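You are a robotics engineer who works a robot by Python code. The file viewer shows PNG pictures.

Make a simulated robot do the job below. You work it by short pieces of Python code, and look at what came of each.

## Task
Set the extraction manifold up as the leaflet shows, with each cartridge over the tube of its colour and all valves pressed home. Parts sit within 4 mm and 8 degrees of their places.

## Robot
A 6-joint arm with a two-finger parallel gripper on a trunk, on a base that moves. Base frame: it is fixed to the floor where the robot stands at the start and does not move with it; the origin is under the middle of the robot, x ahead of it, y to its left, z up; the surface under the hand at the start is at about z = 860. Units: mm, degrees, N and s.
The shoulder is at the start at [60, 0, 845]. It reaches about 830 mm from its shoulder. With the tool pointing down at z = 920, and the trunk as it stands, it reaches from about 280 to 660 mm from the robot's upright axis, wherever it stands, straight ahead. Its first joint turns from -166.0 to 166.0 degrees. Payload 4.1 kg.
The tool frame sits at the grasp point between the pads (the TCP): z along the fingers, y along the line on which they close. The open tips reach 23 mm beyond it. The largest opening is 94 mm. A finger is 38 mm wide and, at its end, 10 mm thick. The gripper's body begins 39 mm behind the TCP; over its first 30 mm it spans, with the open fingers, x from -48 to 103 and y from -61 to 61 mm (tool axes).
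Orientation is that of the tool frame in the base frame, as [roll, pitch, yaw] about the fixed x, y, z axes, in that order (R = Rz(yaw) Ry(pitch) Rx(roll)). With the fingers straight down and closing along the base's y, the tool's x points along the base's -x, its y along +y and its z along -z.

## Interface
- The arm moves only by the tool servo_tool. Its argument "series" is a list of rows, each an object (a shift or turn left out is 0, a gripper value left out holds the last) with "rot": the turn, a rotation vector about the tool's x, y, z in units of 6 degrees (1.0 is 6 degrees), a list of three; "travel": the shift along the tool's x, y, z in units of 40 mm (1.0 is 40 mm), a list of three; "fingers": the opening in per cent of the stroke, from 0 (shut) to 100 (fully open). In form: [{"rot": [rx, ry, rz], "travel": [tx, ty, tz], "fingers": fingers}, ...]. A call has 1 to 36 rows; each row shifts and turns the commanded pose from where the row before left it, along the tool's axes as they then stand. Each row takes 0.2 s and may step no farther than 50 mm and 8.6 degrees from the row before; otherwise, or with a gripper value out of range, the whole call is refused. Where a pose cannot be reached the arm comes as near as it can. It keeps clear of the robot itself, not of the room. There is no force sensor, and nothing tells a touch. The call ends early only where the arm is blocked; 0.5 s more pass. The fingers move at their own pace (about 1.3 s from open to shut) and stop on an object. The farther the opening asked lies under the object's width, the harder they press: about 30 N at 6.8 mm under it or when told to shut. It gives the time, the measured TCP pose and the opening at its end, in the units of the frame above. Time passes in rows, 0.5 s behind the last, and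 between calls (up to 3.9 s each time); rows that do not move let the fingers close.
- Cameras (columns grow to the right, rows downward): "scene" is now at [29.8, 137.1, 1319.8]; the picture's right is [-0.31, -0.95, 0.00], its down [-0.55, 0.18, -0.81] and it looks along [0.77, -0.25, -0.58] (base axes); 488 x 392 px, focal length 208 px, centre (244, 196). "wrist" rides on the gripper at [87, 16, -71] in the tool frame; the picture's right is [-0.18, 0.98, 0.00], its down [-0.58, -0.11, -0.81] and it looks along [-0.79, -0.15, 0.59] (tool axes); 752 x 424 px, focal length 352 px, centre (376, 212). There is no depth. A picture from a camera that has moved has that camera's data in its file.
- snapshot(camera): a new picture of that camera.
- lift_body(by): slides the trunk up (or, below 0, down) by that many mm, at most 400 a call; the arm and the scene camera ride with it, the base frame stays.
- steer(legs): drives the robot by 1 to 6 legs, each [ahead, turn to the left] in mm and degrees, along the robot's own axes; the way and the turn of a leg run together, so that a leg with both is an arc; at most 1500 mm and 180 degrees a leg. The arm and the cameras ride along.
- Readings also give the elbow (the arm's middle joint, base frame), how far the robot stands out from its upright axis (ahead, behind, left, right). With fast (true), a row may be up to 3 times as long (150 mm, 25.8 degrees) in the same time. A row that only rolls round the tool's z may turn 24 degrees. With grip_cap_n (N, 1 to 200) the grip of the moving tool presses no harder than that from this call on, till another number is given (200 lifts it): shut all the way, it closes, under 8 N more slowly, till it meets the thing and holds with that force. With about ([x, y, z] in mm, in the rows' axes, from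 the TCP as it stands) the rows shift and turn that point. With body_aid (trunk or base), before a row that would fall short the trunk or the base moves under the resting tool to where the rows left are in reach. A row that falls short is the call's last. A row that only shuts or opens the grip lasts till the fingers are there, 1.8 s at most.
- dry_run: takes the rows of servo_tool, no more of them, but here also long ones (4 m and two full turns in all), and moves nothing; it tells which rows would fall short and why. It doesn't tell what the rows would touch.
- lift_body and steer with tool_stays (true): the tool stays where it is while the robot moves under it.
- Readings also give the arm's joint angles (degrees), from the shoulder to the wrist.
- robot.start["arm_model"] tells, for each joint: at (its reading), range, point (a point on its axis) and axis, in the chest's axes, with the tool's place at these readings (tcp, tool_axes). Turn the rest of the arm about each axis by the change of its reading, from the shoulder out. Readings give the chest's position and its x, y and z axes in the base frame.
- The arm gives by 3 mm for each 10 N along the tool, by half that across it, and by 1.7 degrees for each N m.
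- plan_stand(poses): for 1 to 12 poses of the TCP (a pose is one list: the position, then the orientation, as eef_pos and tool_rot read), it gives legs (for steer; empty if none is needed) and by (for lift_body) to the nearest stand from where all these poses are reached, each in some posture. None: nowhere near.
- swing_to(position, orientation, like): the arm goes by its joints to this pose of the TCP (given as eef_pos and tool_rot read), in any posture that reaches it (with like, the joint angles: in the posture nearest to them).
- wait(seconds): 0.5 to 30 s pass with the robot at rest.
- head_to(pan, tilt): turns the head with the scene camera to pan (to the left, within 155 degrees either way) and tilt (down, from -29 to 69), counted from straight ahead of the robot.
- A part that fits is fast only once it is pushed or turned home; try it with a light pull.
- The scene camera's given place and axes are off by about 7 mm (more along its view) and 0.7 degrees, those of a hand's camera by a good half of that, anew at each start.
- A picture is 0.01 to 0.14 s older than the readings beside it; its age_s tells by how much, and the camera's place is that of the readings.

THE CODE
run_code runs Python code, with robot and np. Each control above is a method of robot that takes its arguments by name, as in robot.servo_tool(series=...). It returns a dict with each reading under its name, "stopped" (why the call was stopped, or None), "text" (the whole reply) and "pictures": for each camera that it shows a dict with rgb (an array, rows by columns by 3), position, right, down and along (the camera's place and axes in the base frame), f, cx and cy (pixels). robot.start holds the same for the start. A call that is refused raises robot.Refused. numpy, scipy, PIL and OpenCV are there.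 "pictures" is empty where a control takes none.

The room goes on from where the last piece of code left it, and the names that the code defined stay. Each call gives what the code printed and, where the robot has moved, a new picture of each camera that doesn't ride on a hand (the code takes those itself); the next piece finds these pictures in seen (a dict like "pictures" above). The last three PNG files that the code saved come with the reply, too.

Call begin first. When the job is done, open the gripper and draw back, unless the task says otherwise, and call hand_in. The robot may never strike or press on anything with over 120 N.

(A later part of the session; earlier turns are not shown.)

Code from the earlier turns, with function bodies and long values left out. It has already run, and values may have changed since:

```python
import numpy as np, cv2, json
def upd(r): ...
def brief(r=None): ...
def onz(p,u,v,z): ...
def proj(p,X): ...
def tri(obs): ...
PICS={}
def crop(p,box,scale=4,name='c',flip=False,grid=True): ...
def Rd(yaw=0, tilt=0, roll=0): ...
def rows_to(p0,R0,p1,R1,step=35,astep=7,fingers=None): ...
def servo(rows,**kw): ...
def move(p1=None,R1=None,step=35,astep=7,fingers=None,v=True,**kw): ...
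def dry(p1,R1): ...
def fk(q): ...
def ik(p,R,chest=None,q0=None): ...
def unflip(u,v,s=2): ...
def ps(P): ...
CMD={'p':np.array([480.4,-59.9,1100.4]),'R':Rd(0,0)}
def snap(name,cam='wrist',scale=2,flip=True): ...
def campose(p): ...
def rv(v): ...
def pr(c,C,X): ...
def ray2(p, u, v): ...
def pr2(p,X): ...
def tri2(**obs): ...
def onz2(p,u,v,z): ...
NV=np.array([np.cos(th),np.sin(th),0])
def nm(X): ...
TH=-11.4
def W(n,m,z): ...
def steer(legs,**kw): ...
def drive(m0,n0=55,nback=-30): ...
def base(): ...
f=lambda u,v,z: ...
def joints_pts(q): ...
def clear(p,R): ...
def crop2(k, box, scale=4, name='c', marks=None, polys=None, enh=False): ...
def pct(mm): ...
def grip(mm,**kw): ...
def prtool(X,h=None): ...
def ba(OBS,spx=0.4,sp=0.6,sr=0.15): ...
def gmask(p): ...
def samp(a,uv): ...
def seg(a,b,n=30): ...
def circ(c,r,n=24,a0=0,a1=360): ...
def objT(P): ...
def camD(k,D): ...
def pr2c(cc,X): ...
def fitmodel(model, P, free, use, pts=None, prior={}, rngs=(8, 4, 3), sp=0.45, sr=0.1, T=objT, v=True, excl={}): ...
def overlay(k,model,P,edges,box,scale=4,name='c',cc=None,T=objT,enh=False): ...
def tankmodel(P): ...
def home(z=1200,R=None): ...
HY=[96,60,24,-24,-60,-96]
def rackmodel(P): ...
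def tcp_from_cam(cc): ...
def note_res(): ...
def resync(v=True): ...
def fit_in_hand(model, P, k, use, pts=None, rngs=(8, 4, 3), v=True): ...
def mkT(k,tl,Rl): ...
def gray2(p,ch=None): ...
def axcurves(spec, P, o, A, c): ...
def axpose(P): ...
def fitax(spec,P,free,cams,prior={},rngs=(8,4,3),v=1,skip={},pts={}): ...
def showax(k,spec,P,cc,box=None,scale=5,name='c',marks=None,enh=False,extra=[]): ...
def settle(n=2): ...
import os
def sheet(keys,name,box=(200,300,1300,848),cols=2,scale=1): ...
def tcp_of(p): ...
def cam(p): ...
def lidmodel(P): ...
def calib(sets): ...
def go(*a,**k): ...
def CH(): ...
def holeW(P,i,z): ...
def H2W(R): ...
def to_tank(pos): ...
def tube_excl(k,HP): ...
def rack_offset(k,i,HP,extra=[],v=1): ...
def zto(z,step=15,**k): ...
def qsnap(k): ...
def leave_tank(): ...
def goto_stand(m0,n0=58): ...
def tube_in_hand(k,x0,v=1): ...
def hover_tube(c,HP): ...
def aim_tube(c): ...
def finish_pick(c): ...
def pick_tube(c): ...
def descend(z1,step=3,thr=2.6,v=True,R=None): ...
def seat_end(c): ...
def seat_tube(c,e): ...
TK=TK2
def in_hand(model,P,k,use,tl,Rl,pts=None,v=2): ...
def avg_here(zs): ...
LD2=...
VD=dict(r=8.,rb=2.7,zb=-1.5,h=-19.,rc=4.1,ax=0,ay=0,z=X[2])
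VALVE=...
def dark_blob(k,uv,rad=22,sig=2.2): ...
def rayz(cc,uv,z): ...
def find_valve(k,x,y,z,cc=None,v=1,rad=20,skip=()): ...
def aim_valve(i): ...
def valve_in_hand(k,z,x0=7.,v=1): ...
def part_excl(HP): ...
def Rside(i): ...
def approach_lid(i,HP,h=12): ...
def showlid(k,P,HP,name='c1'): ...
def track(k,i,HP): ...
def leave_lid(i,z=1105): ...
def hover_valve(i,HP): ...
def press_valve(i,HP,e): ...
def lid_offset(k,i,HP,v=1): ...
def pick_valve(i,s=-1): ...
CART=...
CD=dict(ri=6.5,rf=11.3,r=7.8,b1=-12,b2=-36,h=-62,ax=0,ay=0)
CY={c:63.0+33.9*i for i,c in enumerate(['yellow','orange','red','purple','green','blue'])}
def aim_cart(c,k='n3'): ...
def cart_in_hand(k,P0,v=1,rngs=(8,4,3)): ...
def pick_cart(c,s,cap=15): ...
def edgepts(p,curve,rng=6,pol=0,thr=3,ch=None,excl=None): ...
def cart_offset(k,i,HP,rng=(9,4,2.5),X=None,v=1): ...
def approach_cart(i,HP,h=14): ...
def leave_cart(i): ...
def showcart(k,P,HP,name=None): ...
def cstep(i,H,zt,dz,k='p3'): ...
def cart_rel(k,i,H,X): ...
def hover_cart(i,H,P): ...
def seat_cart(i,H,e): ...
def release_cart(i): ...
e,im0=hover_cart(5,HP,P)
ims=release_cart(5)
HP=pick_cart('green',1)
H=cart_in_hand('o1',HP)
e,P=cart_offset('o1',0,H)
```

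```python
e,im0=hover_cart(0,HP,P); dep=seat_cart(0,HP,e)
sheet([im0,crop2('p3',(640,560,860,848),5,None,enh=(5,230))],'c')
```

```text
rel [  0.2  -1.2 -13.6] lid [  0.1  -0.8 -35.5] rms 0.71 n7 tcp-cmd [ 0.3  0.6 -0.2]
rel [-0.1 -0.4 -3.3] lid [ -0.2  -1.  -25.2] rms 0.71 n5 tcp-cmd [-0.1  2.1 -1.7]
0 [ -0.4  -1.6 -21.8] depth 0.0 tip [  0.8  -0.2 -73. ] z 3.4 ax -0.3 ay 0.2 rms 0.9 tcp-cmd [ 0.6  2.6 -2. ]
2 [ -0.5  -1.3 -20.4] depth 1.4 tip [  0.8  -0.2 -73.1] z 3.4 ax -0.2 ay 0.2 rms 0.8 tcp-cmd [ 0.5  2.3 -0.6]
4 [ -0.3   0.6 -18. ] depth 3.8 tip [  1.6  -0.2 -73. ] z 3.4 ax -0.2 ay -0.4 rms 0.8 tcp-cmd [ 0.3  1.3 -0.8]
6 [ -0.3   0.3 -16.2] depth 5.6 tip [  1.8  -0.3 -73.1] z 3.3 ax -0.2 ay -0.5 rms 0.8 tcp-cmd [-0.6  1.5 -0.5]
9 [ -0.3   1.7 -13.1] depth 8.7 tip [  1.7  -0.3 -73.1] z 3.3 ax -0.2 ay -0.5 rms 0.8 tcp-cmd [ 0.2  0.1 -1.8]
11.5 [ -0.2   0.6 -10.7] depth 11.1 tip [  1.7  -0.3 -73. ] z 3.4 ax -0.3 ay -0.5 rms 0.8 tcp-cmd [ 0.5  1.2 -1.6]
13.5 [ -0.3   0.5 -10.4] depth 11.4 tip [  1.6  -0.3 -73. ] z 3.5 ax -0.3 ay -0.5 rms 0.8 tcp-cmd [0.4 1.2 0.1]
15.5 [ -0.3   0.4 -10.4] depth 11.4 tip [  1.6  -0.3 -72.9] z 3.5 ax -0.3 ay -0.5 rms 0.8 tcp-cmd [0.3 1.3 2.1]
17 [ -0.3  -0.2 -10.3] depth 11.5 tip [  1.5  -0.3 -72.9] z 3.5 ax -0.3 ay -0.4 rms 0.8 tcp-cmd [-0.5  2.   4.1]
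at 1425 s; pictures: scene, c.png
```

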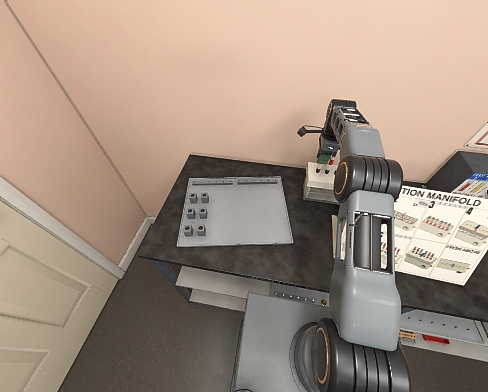

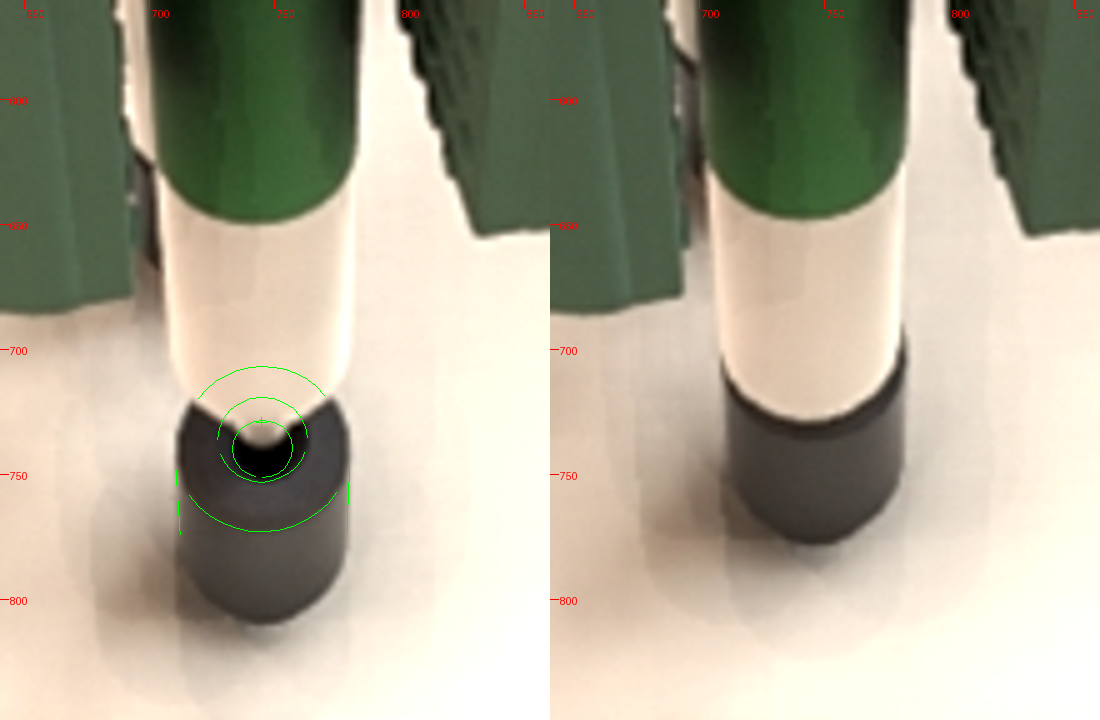

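```python
ims=release_cart(0); sheet(ims,'c1'); leave_cart(0); grip(90); snap('f0'); brief()
for k in ['l1','l2','l3','l4','l5','q1','q2','k3','k4','h1','h2']:
    t,R=tcp_of(PICS[k]); print(k,nm(t),'cam',nm(np.array(PICS[k]['position'])),np.round(PICS[k]['along'],2))
```

```text
grip 31.7 [690.6, -297.3, 1077.7]
x=690.19(0.11) y=-297.43(0.25) z=1081.02(0.33) ax=0.04(0.14) ay=0.18(0.12) rms 0.61 edges 7
cartridge at [ 735.4 -155.1 1081. ] hole [ 735.  -154.5    0. ]
grip 89.9 [432.1, -288.7, 1234.8]
t 1434.2 pos [432.1, -288.7, 1234.8] rot [-179.8, -0.2, 168.9] grip 89.9 J [8.1, -0.7, 0.0, 106.0, -0.2, 74.8, -8.1] stop None trunk [-583.0, 7.0]
l1 [ 367.9 -453.8 1162.6] cam [ 267.2 -466.1 1215.2] [ 0.91 -0.07 -0.41]
l2 [ 398.6 -469.9 1099.8] cam [ 305.5 -484.3 1163.4] [ 0.85 -0.03 -0.52]
l3 [ 411.  -518.2 1029.4] cam [ 318.  -533.7 1093.3] [ 0.85 -0.03 -0.52]
l4 [ 383.4 -453.8 1127.6] cam [ 279.  -458.1 1174.6] [ 0.92 -0.15 -0.36]
l5 [ 398.5 -356.4 1133. ] cam [ 294.7 -351.3 1180. ] [ 0.9  -0.23 -0.36]
q1 [ 709.2 -247.  1065.3] cam [ 611.7 -246.5 1123.7] [ 0.86 -0.18 -0.48]
q2 [ 710.6 -221.5 1063.5] cam [ 613.  -220.3 1123.2] [ 0.86 -0.18 -0.47]
k3 [ 669.1 -199.  1073.8] cam [ 596.4 -147.2 1144.9] [ 0.56 -0.59 -0.59]
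k4 [ 719.7 -118.5 1049.8] cam [ 736.5  -32.3 1121.3] [-0.3  -0.75 -0.59]
h1 [ 734.4 -157.7 1044.6] cam [ 750.9  -71.  1116.2] [-0.3  -0.75 -0.59]
h2 [ 734.3 -341.4 1020. ] cam [ 751.2 -253.7 1091.6] [-0.3  -0.75 -0.59]
at 1434 s; pictures: scene, c1.png, f0.png
```

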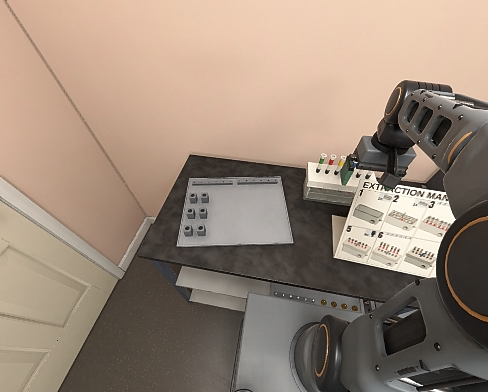

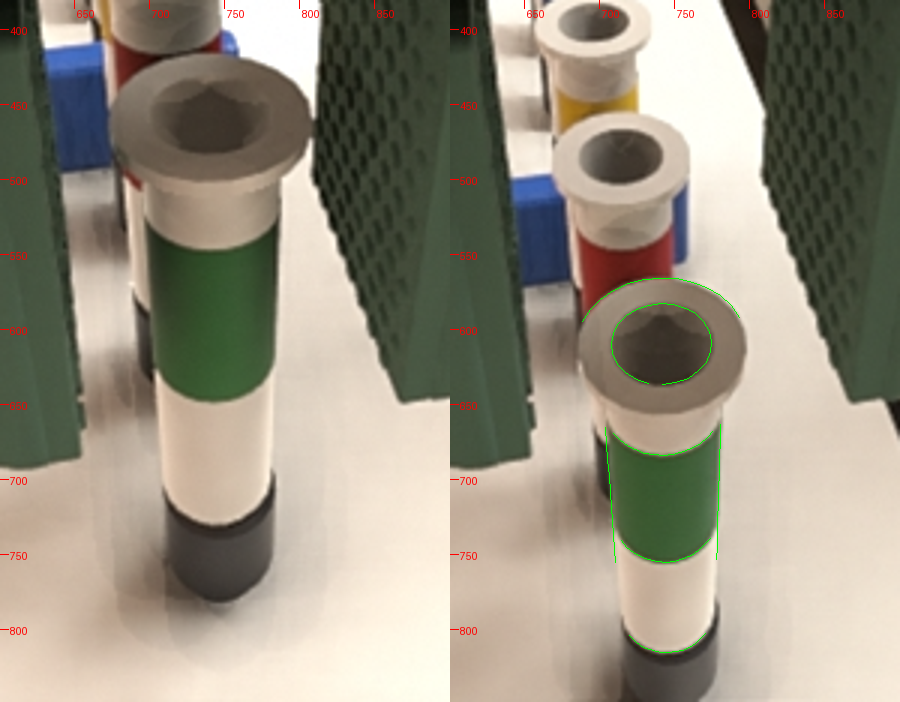

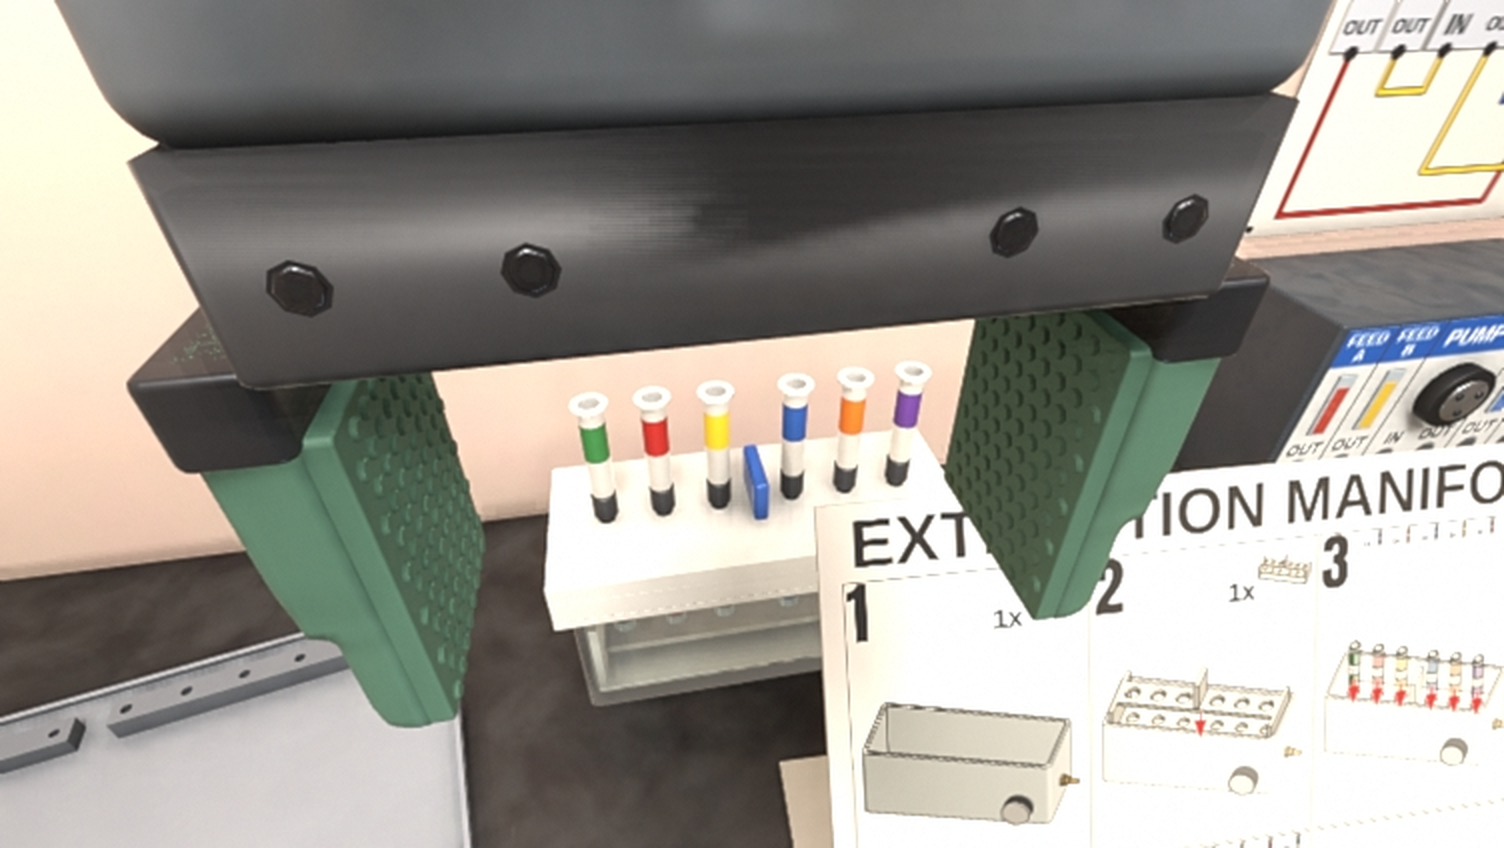

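```python
R1=Rd(TH-22,30); p1=W(560,-110,1050); print(clear(p1,R1))
go(W(480,-110,1220),Rd(TH,0),v=False); go(W(530,-105,1150),R1,v=False); go(p1,R1,pad=2,v=False); snap('f1'); brief()
```

```text
{'q': [-10.9, 16.8, 124.0, -50.9, 20.6, 78.4], 'ikerr': np.float64(0.0), 'fore': np.float64(215.0), 'hand': np.float64(154.0)}
t 1438.2 pos [527.7, -215.1, 1048.2] rot [-179.7, 30.3, 146.8] grip 89.9 J [-11.7, 17.2, 0.0, 123.9, -52.2, 21.0, 80.2] stop None trunk [-583.0, 7.0]
at 1438 s; pictures: scene, f1.png
```

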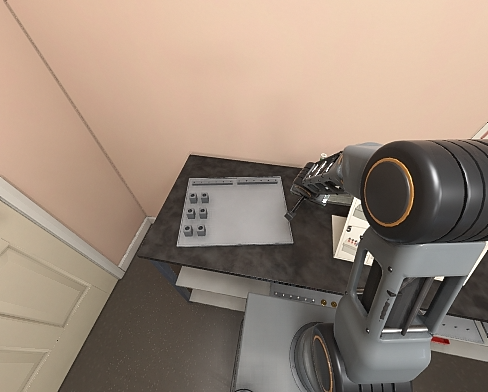

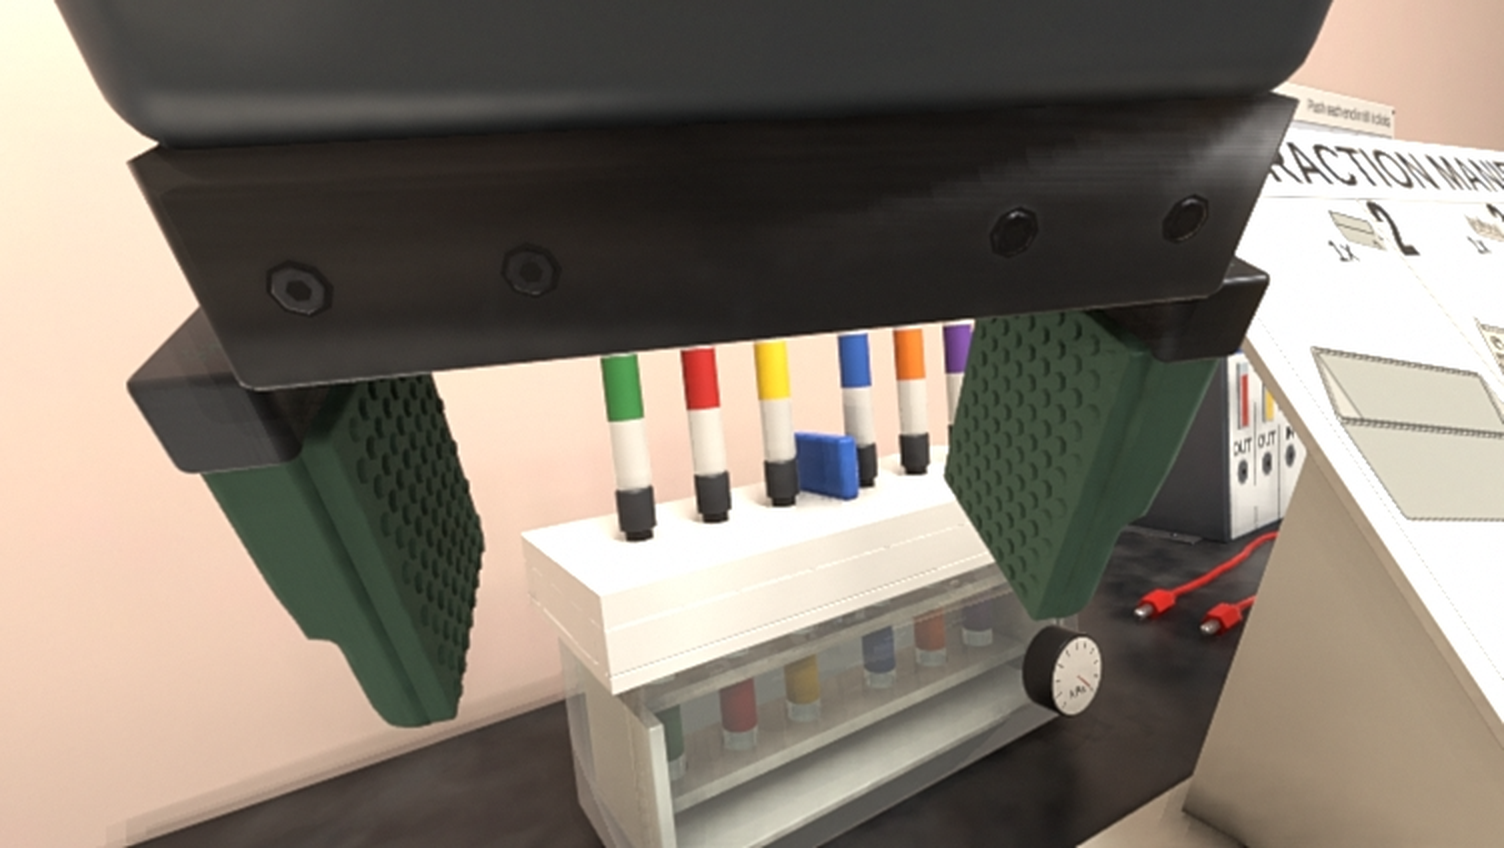

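```python
crop2('f1',(580,400,960,570),8,'c',enh=(0,255))
sheet([crop2(k,(400,330,1100,848),2,None) for k in ('l2','l3','l4','l5')],'c1',cols=2)
print(VALVE,VD)
```

```text
[('bore', 'full', 'rb', 'zb', 0, -1, None), ('sl', 'sl', 'r', -3, -15, 0, 'v'), ('sr', 'sr', 'r', -3, -15, 0, 'v'), ('far', 'far', <function <lambda> at 0x7f218335fba0>, 0, 55, 0, 'v'), ('cham', 'far', 'rc', 0, 90, 0, 'v'), ('edge', 'near', 'r', -1.0, 55, 0, 'v')] {'r': 7.85, 'rb': 2.68, 'zb': -1.6, 'h': -19.0, 'rc': 3.98, 'ax': 0, 'ay': 0, 'z': 904.3, 'rs': 2.8, 'rt': 2.0, 'L': -35.15}
at 1438 s; pictures: c.png, c1.png
```

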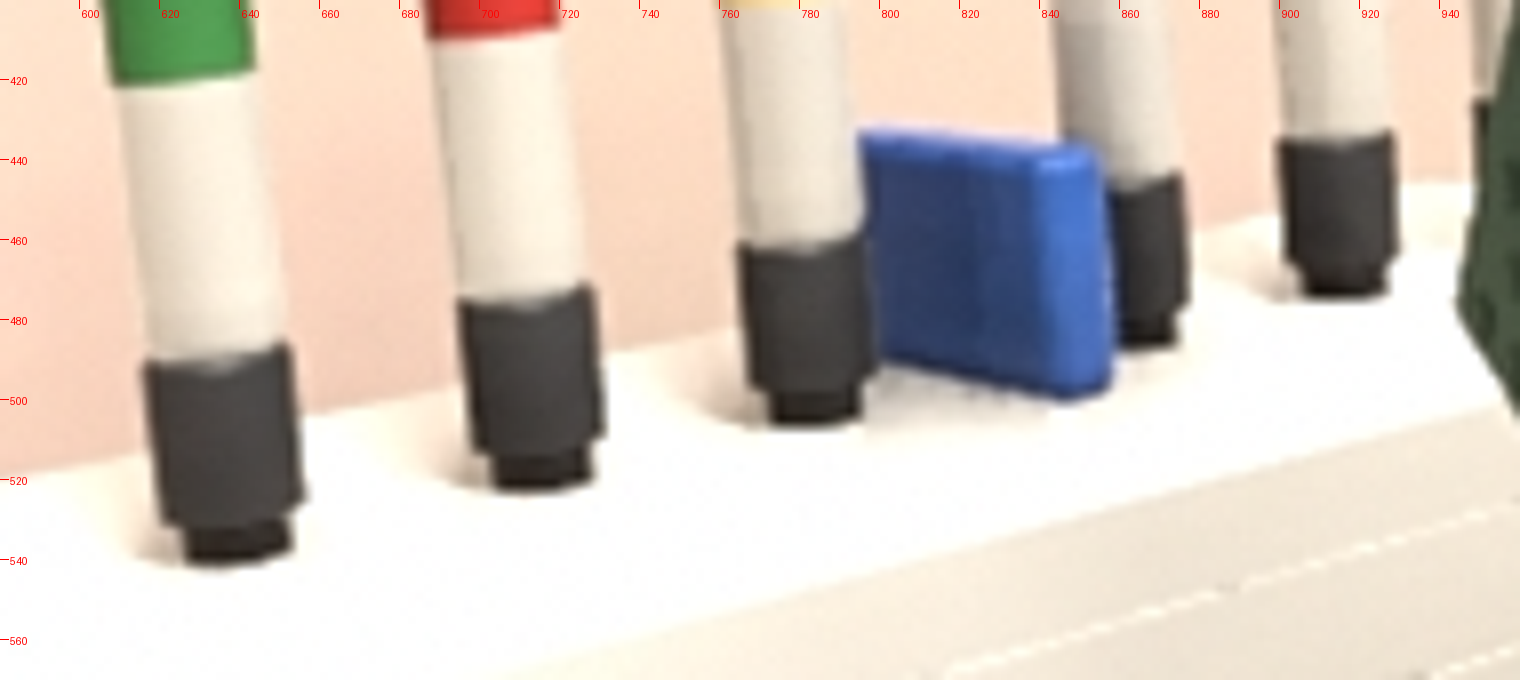

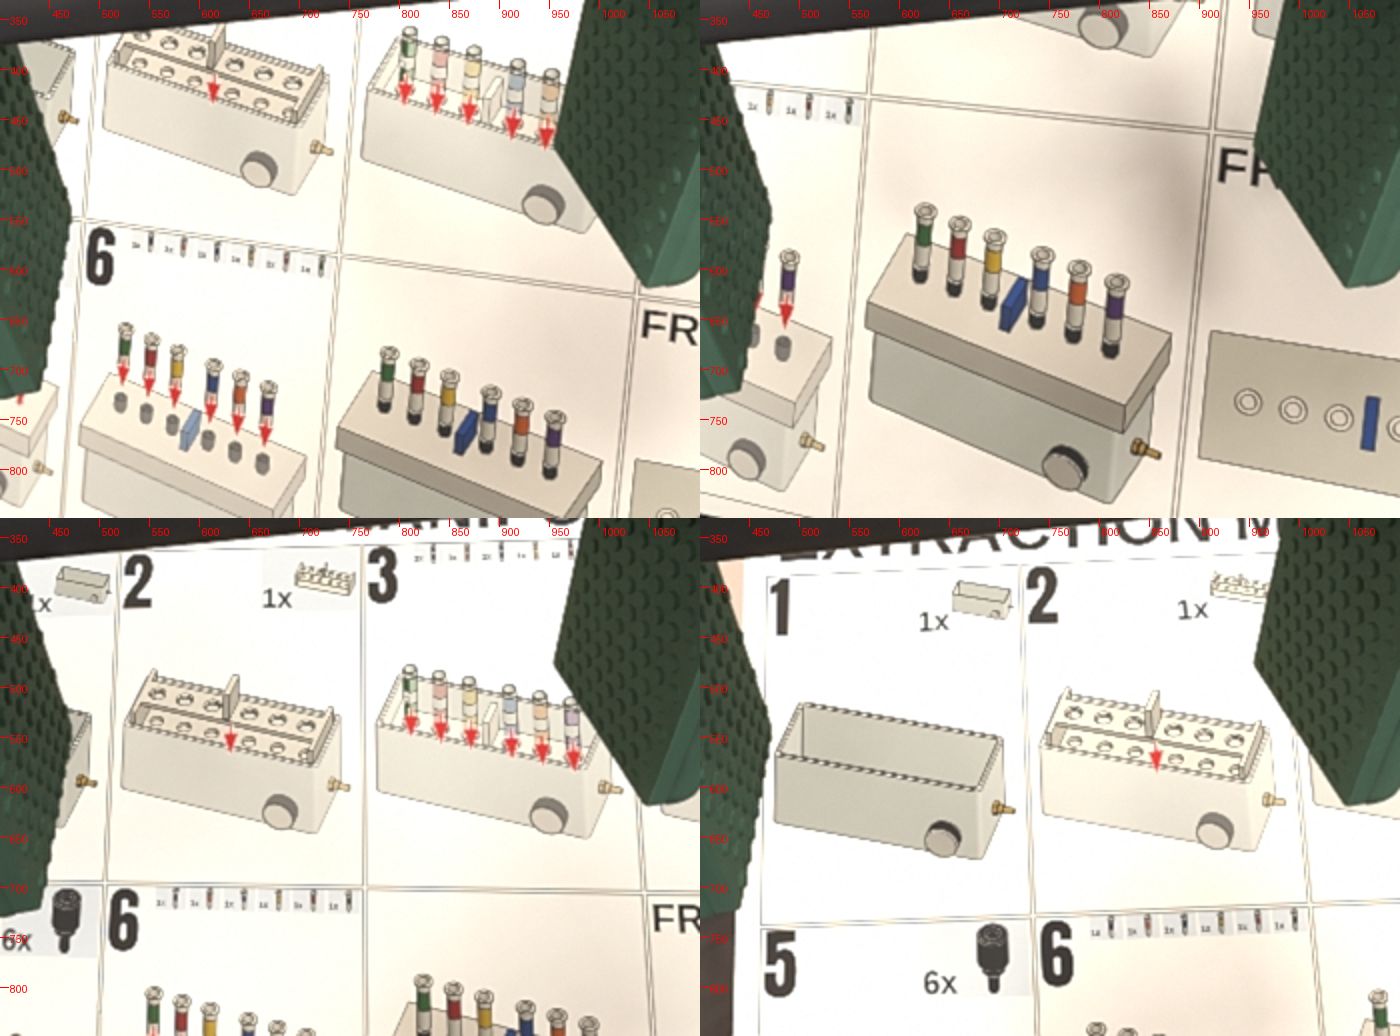

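```python
crop2('l3',(550,510,900,848),8,'c'); print(LD2,TK)
```

```text
{'n': 734.4314361235552, 'm': -250.50343213071872, 'yaw': -0.31849432791275506, 'a': np.float64(54.94341872569284), 'b': np.float64(131.82895519755144), 'z': 994.0994243890784, 'r': np.float64(3.0949946774813917), 'd': 1.9100235248738355} {'n': 735.8419618483082, 'm': -251.6674582861239, 'yaw': -0.3242846666251841, 'a': 47.61048278263588, 'b': 123.85154804673957, 'zr': 966.3644166193037, 't': 6, 'zf': 868, 'fa': 34.00910015455383, 'fb': 110.14457917046735, 'zp': 861.3321920104928}
at 1438 s; pictures: c.png
```

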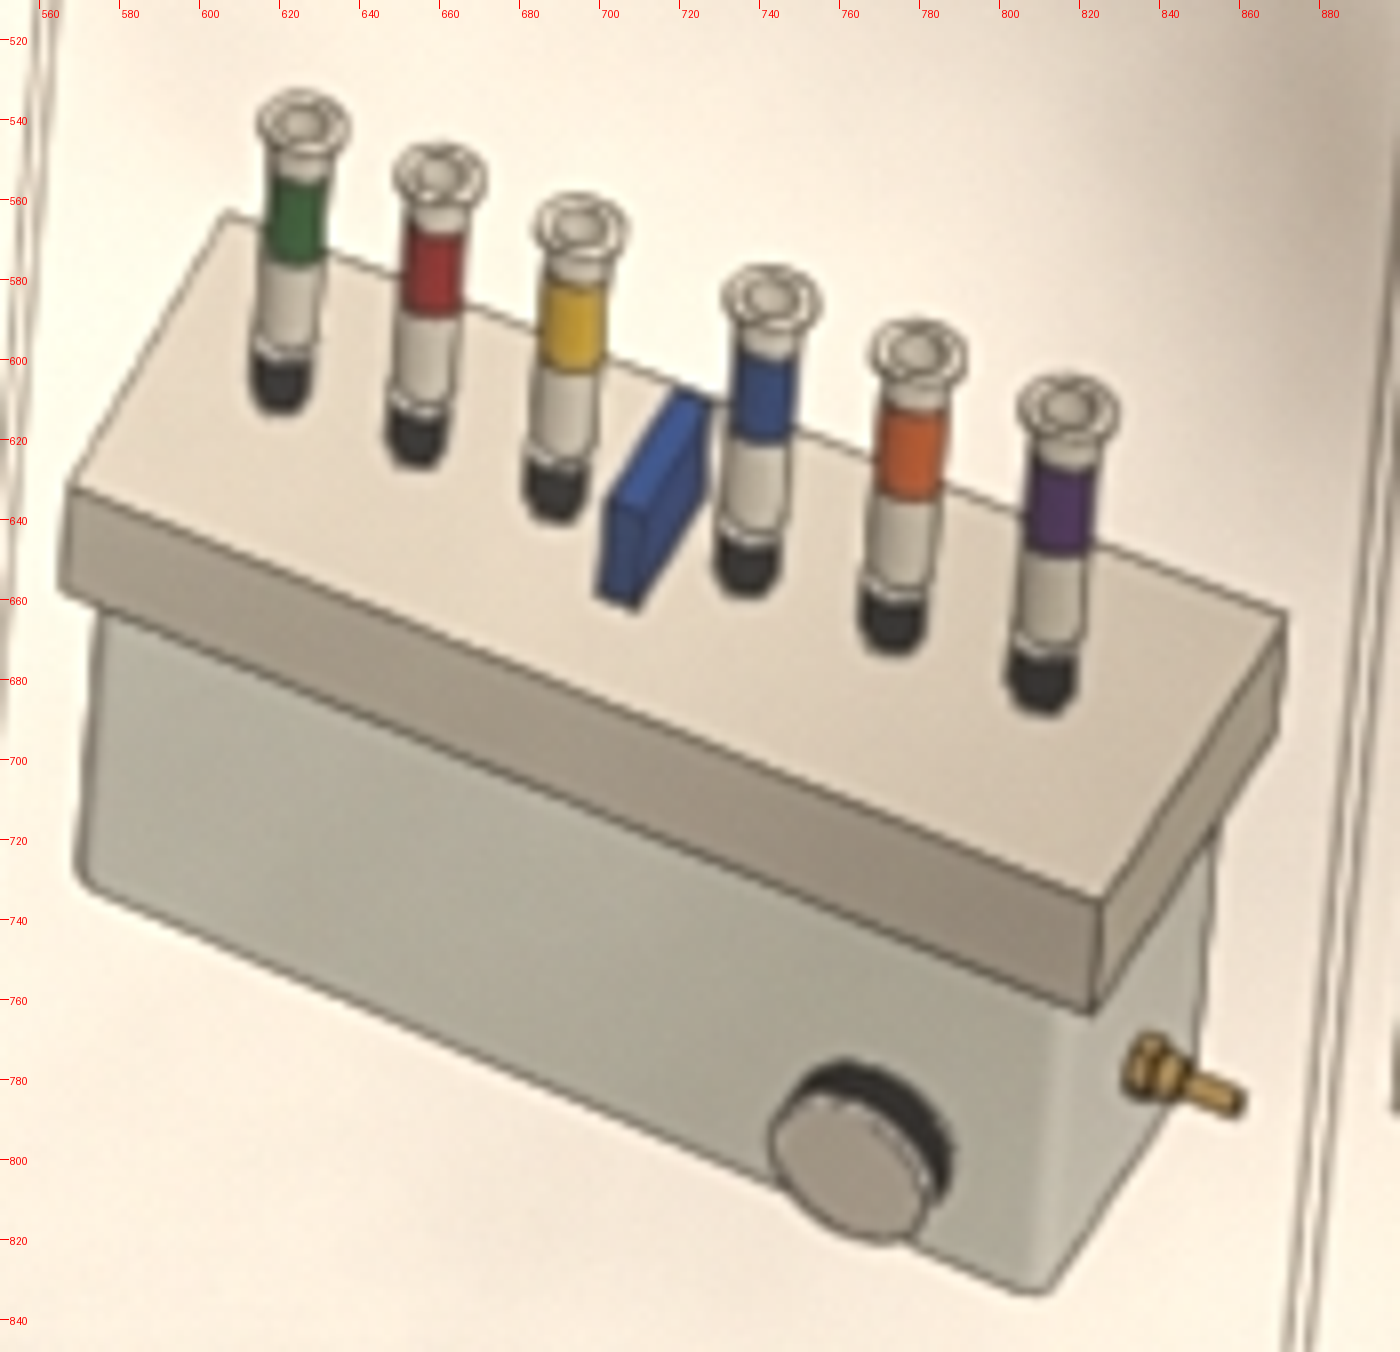

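```python
import cv2
a,b=LD2['a'],LD2['b']
Hm=cv2.getPerspectiveTransform(np.float32([[a,b],[a,-b],[-a,-b],[-a,b]]),np.float32([[228,211],[1288,612],[1102,901],[68,484]]))
hp=lambda x,y:(lambda v:v[:2]/v[2])(Hm@[x,y,1])
tops=np.array([(303,125),(440,176),(580,228),(772,299),(918,353),(1068,409)],float); bandb=[267,319,374,444,501,557]; bandt=[181,233,286,358,412,468]
for i,y in enumerate(HY):
    h0=hp(0,y); near=max(hp(7.68*np.cos(u),y+7.68*np.sin(u))[1] for u in np.linspace(0,6.28,60))-h0[1]
    L=h0[1]-tops[i][1]; s1=(bandb[i]-near-tops[i][1])/37.45; s2=(bandb[i]-bandt[i])/25.3
    print(i,h0.round(0),'L',round(L),'height by band',round(L/s1,1),round(L/s2,1))
print('real',1081.2-LD2['z'])
for k in ('f0','f1'):
    for i in range(6):
        X=holeW(LD2,i,0); 
    pl=[]
    for i in range(6):
        X=holeW(LD2,i,0); o,A=axpose(dict(CD,x=X[0],y=X[1],z=1081.1)); M=axcurves(CART,dict(CD,x=X[0],y=X[1],z=1081.1),o,A,cam(k)[0]); pl+=[pr2c(cam(k),v) for n_,v in M.items() if n_ in ('bore','b1','b2','bot')]
    crop2(k,(520,320,1000,620),5,'c_'+k,polys=pl)
```

```text
0 [281. 400.] L 275 height by band 86.1 81.0
1 [417. 454.] L 278 height by band 86.3 81.7
2 [557. 508.] L 280 height by band 85.2 80.6
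3 [747. 583.] L 284 height by band 87.2 83.4
4 [893. 640.] L 287 height by band 86.2 81.5
5 [1043.  698.] L 289 height by band 87.1 82.2
real 87.10057561092162
at 1438 s; pictures: c_f0.png, c_f1.png
```

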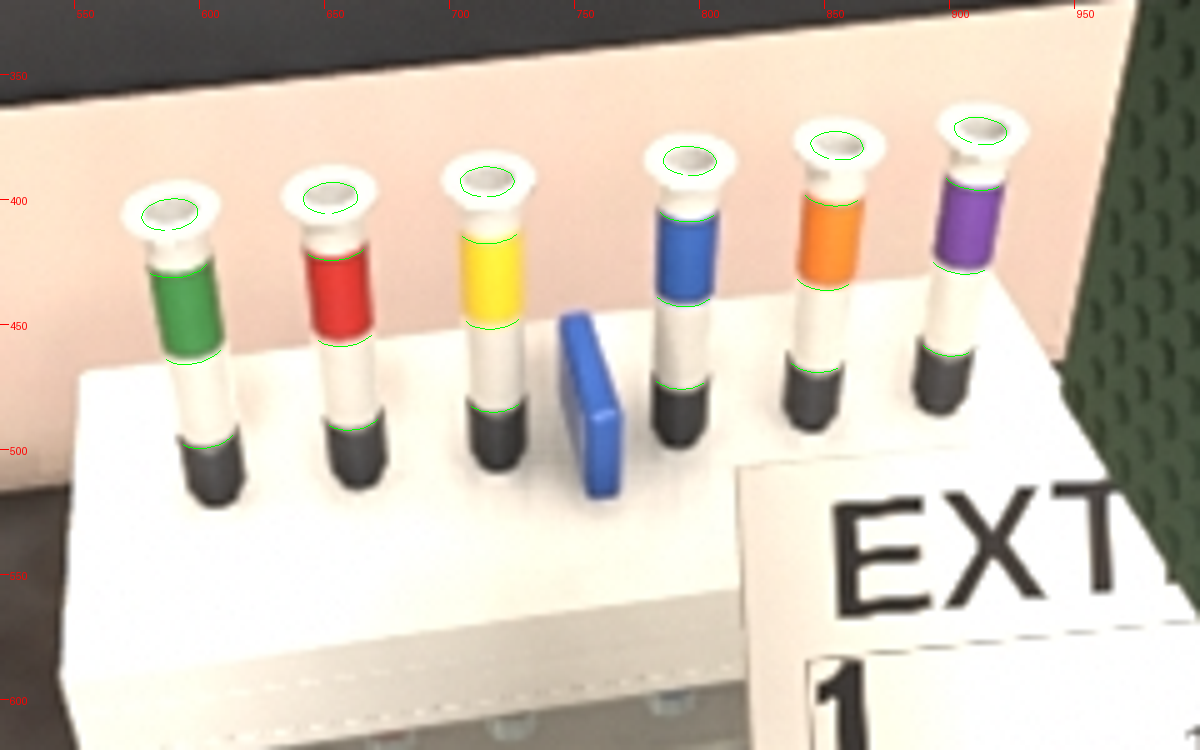

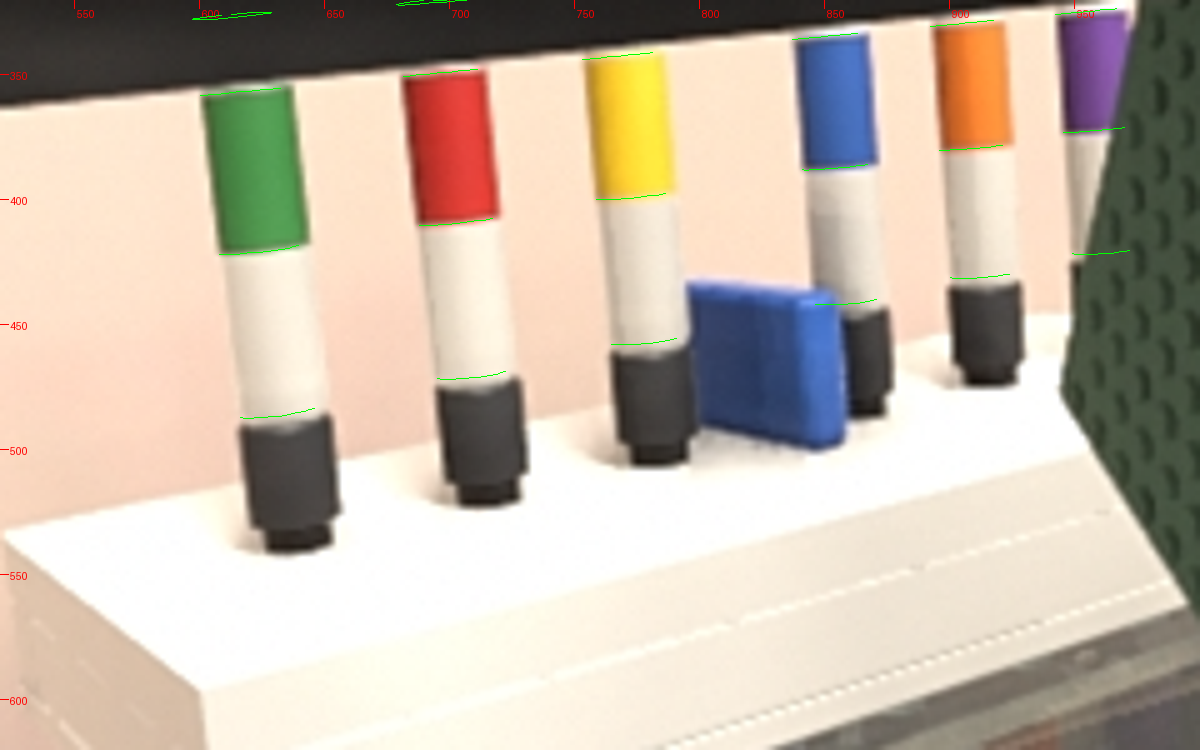

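```python
print('leaflet corner predicted',pr2c(cam('f0'),W(586,-245,1122)),'seen (816,508)')
go(W(530,-105,1150),R1,v=False); go(W(480,-110,1220),Rd(TH,0),v=False); go(W(420,-130,1230),Rd(TH,0),fingers=100,pad=2,v=False)
steer([[-120,0]]); upd(robot.wait(seconds=3)); snap('f2'); brief()
```

```text
leaflet corner predicted [817.37542351 511.93898231] seen (816,508)
steer [[-120, 0]] -> [ -63.6 -147.9  -11.2] t 1443.5 stop None
t 1446.5 pos [267.3, -184.4, 1229.8] rot [180.0, -0.1, 168.5] grip 93.8 J [-3.5, -11.8, 0.0, 118.2, 0.0, 73.7, 3.8] stop None trunk [-583.0, 7.0]
at 1447 s; pictures: scene, f2.png
```

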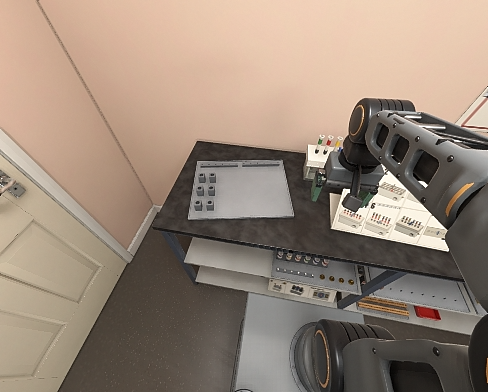

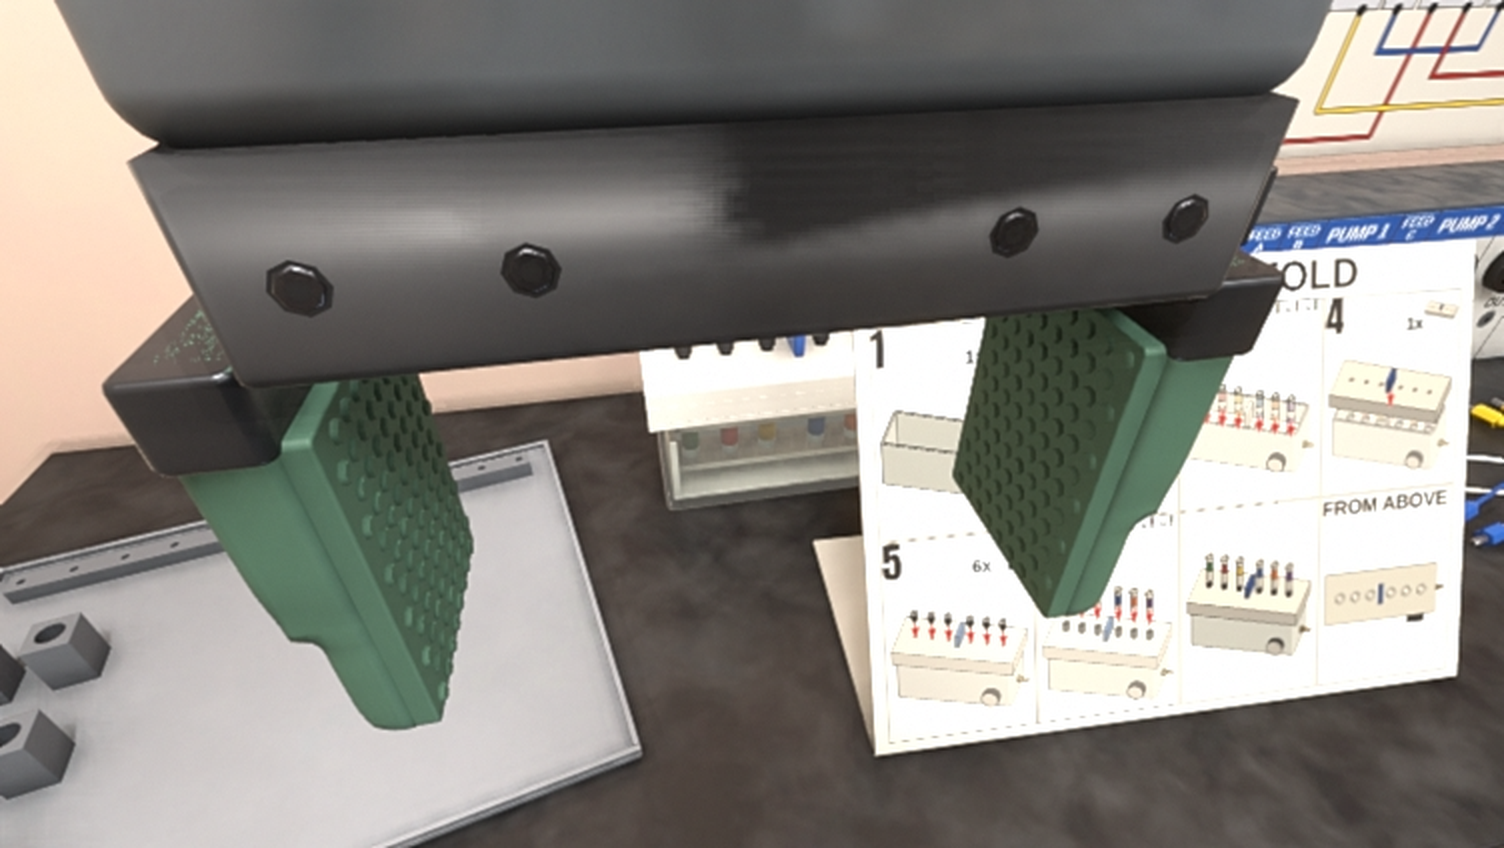

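```python
go(CMD['p']+NV*40,Rd(TH,17),pad=2,v=False); snap('f3'); crop2('f3',(560,330,1000,750),5,'c'); os.remove('f3.png'); brief()
```

```text
t 1447.6 pos [307.7, -193.2, 1230.3] rot [179.8, 17.1, 168.6] grip 93.8 J [-3.5, -13.7, 0.0, 121.2, -1.2, 55.5, 4.4] stop None trunk [-583.0, 7.0]
at 1448 s; pictures: scene, c.png
```

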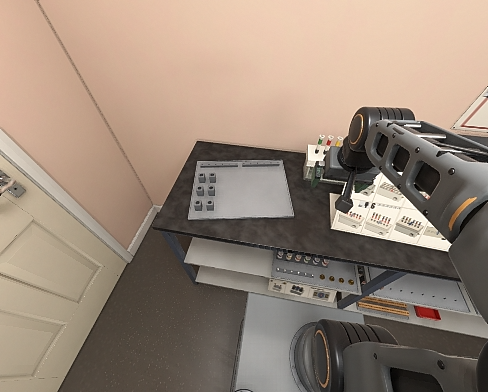

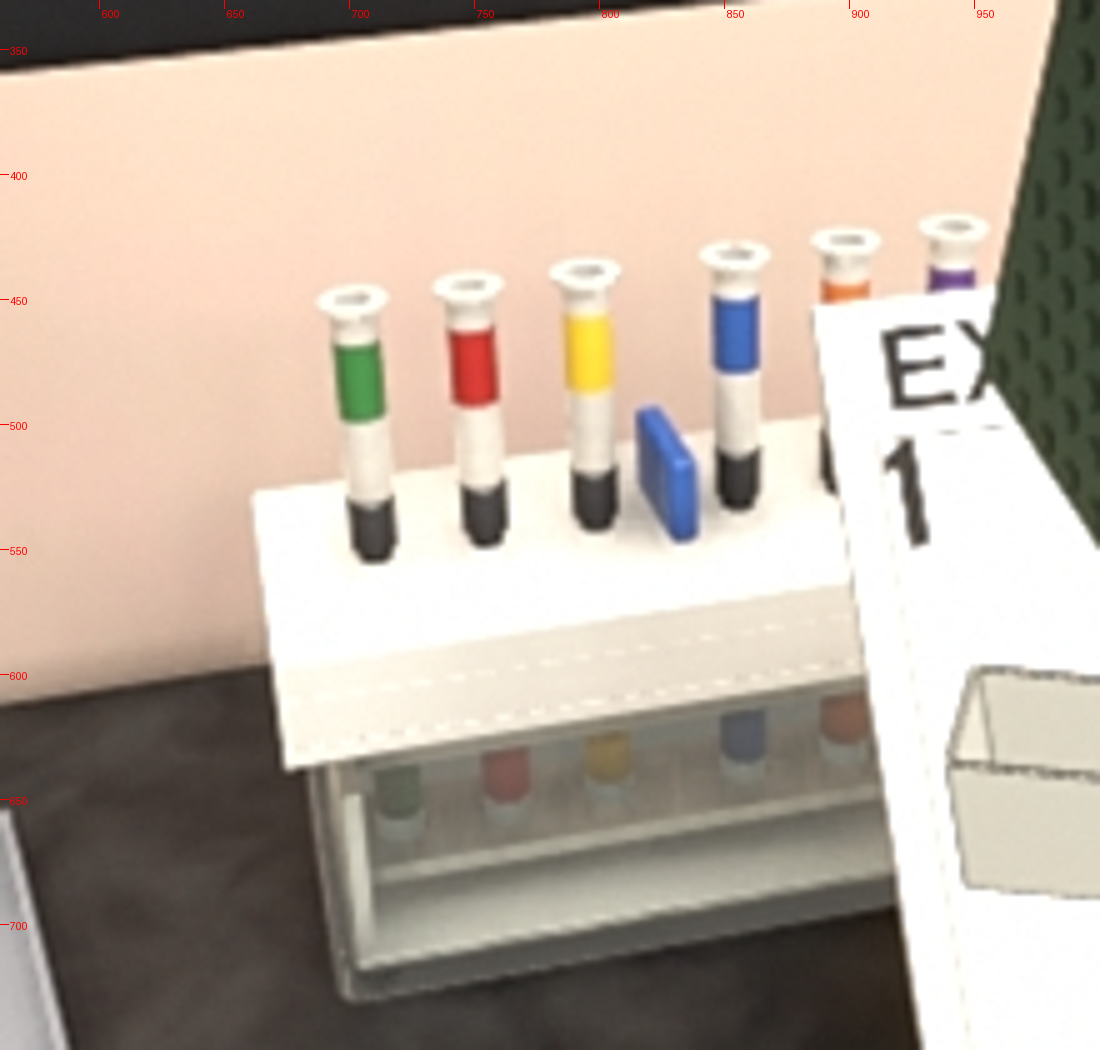

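Request:
hand_in()

```text
Handed in.
```

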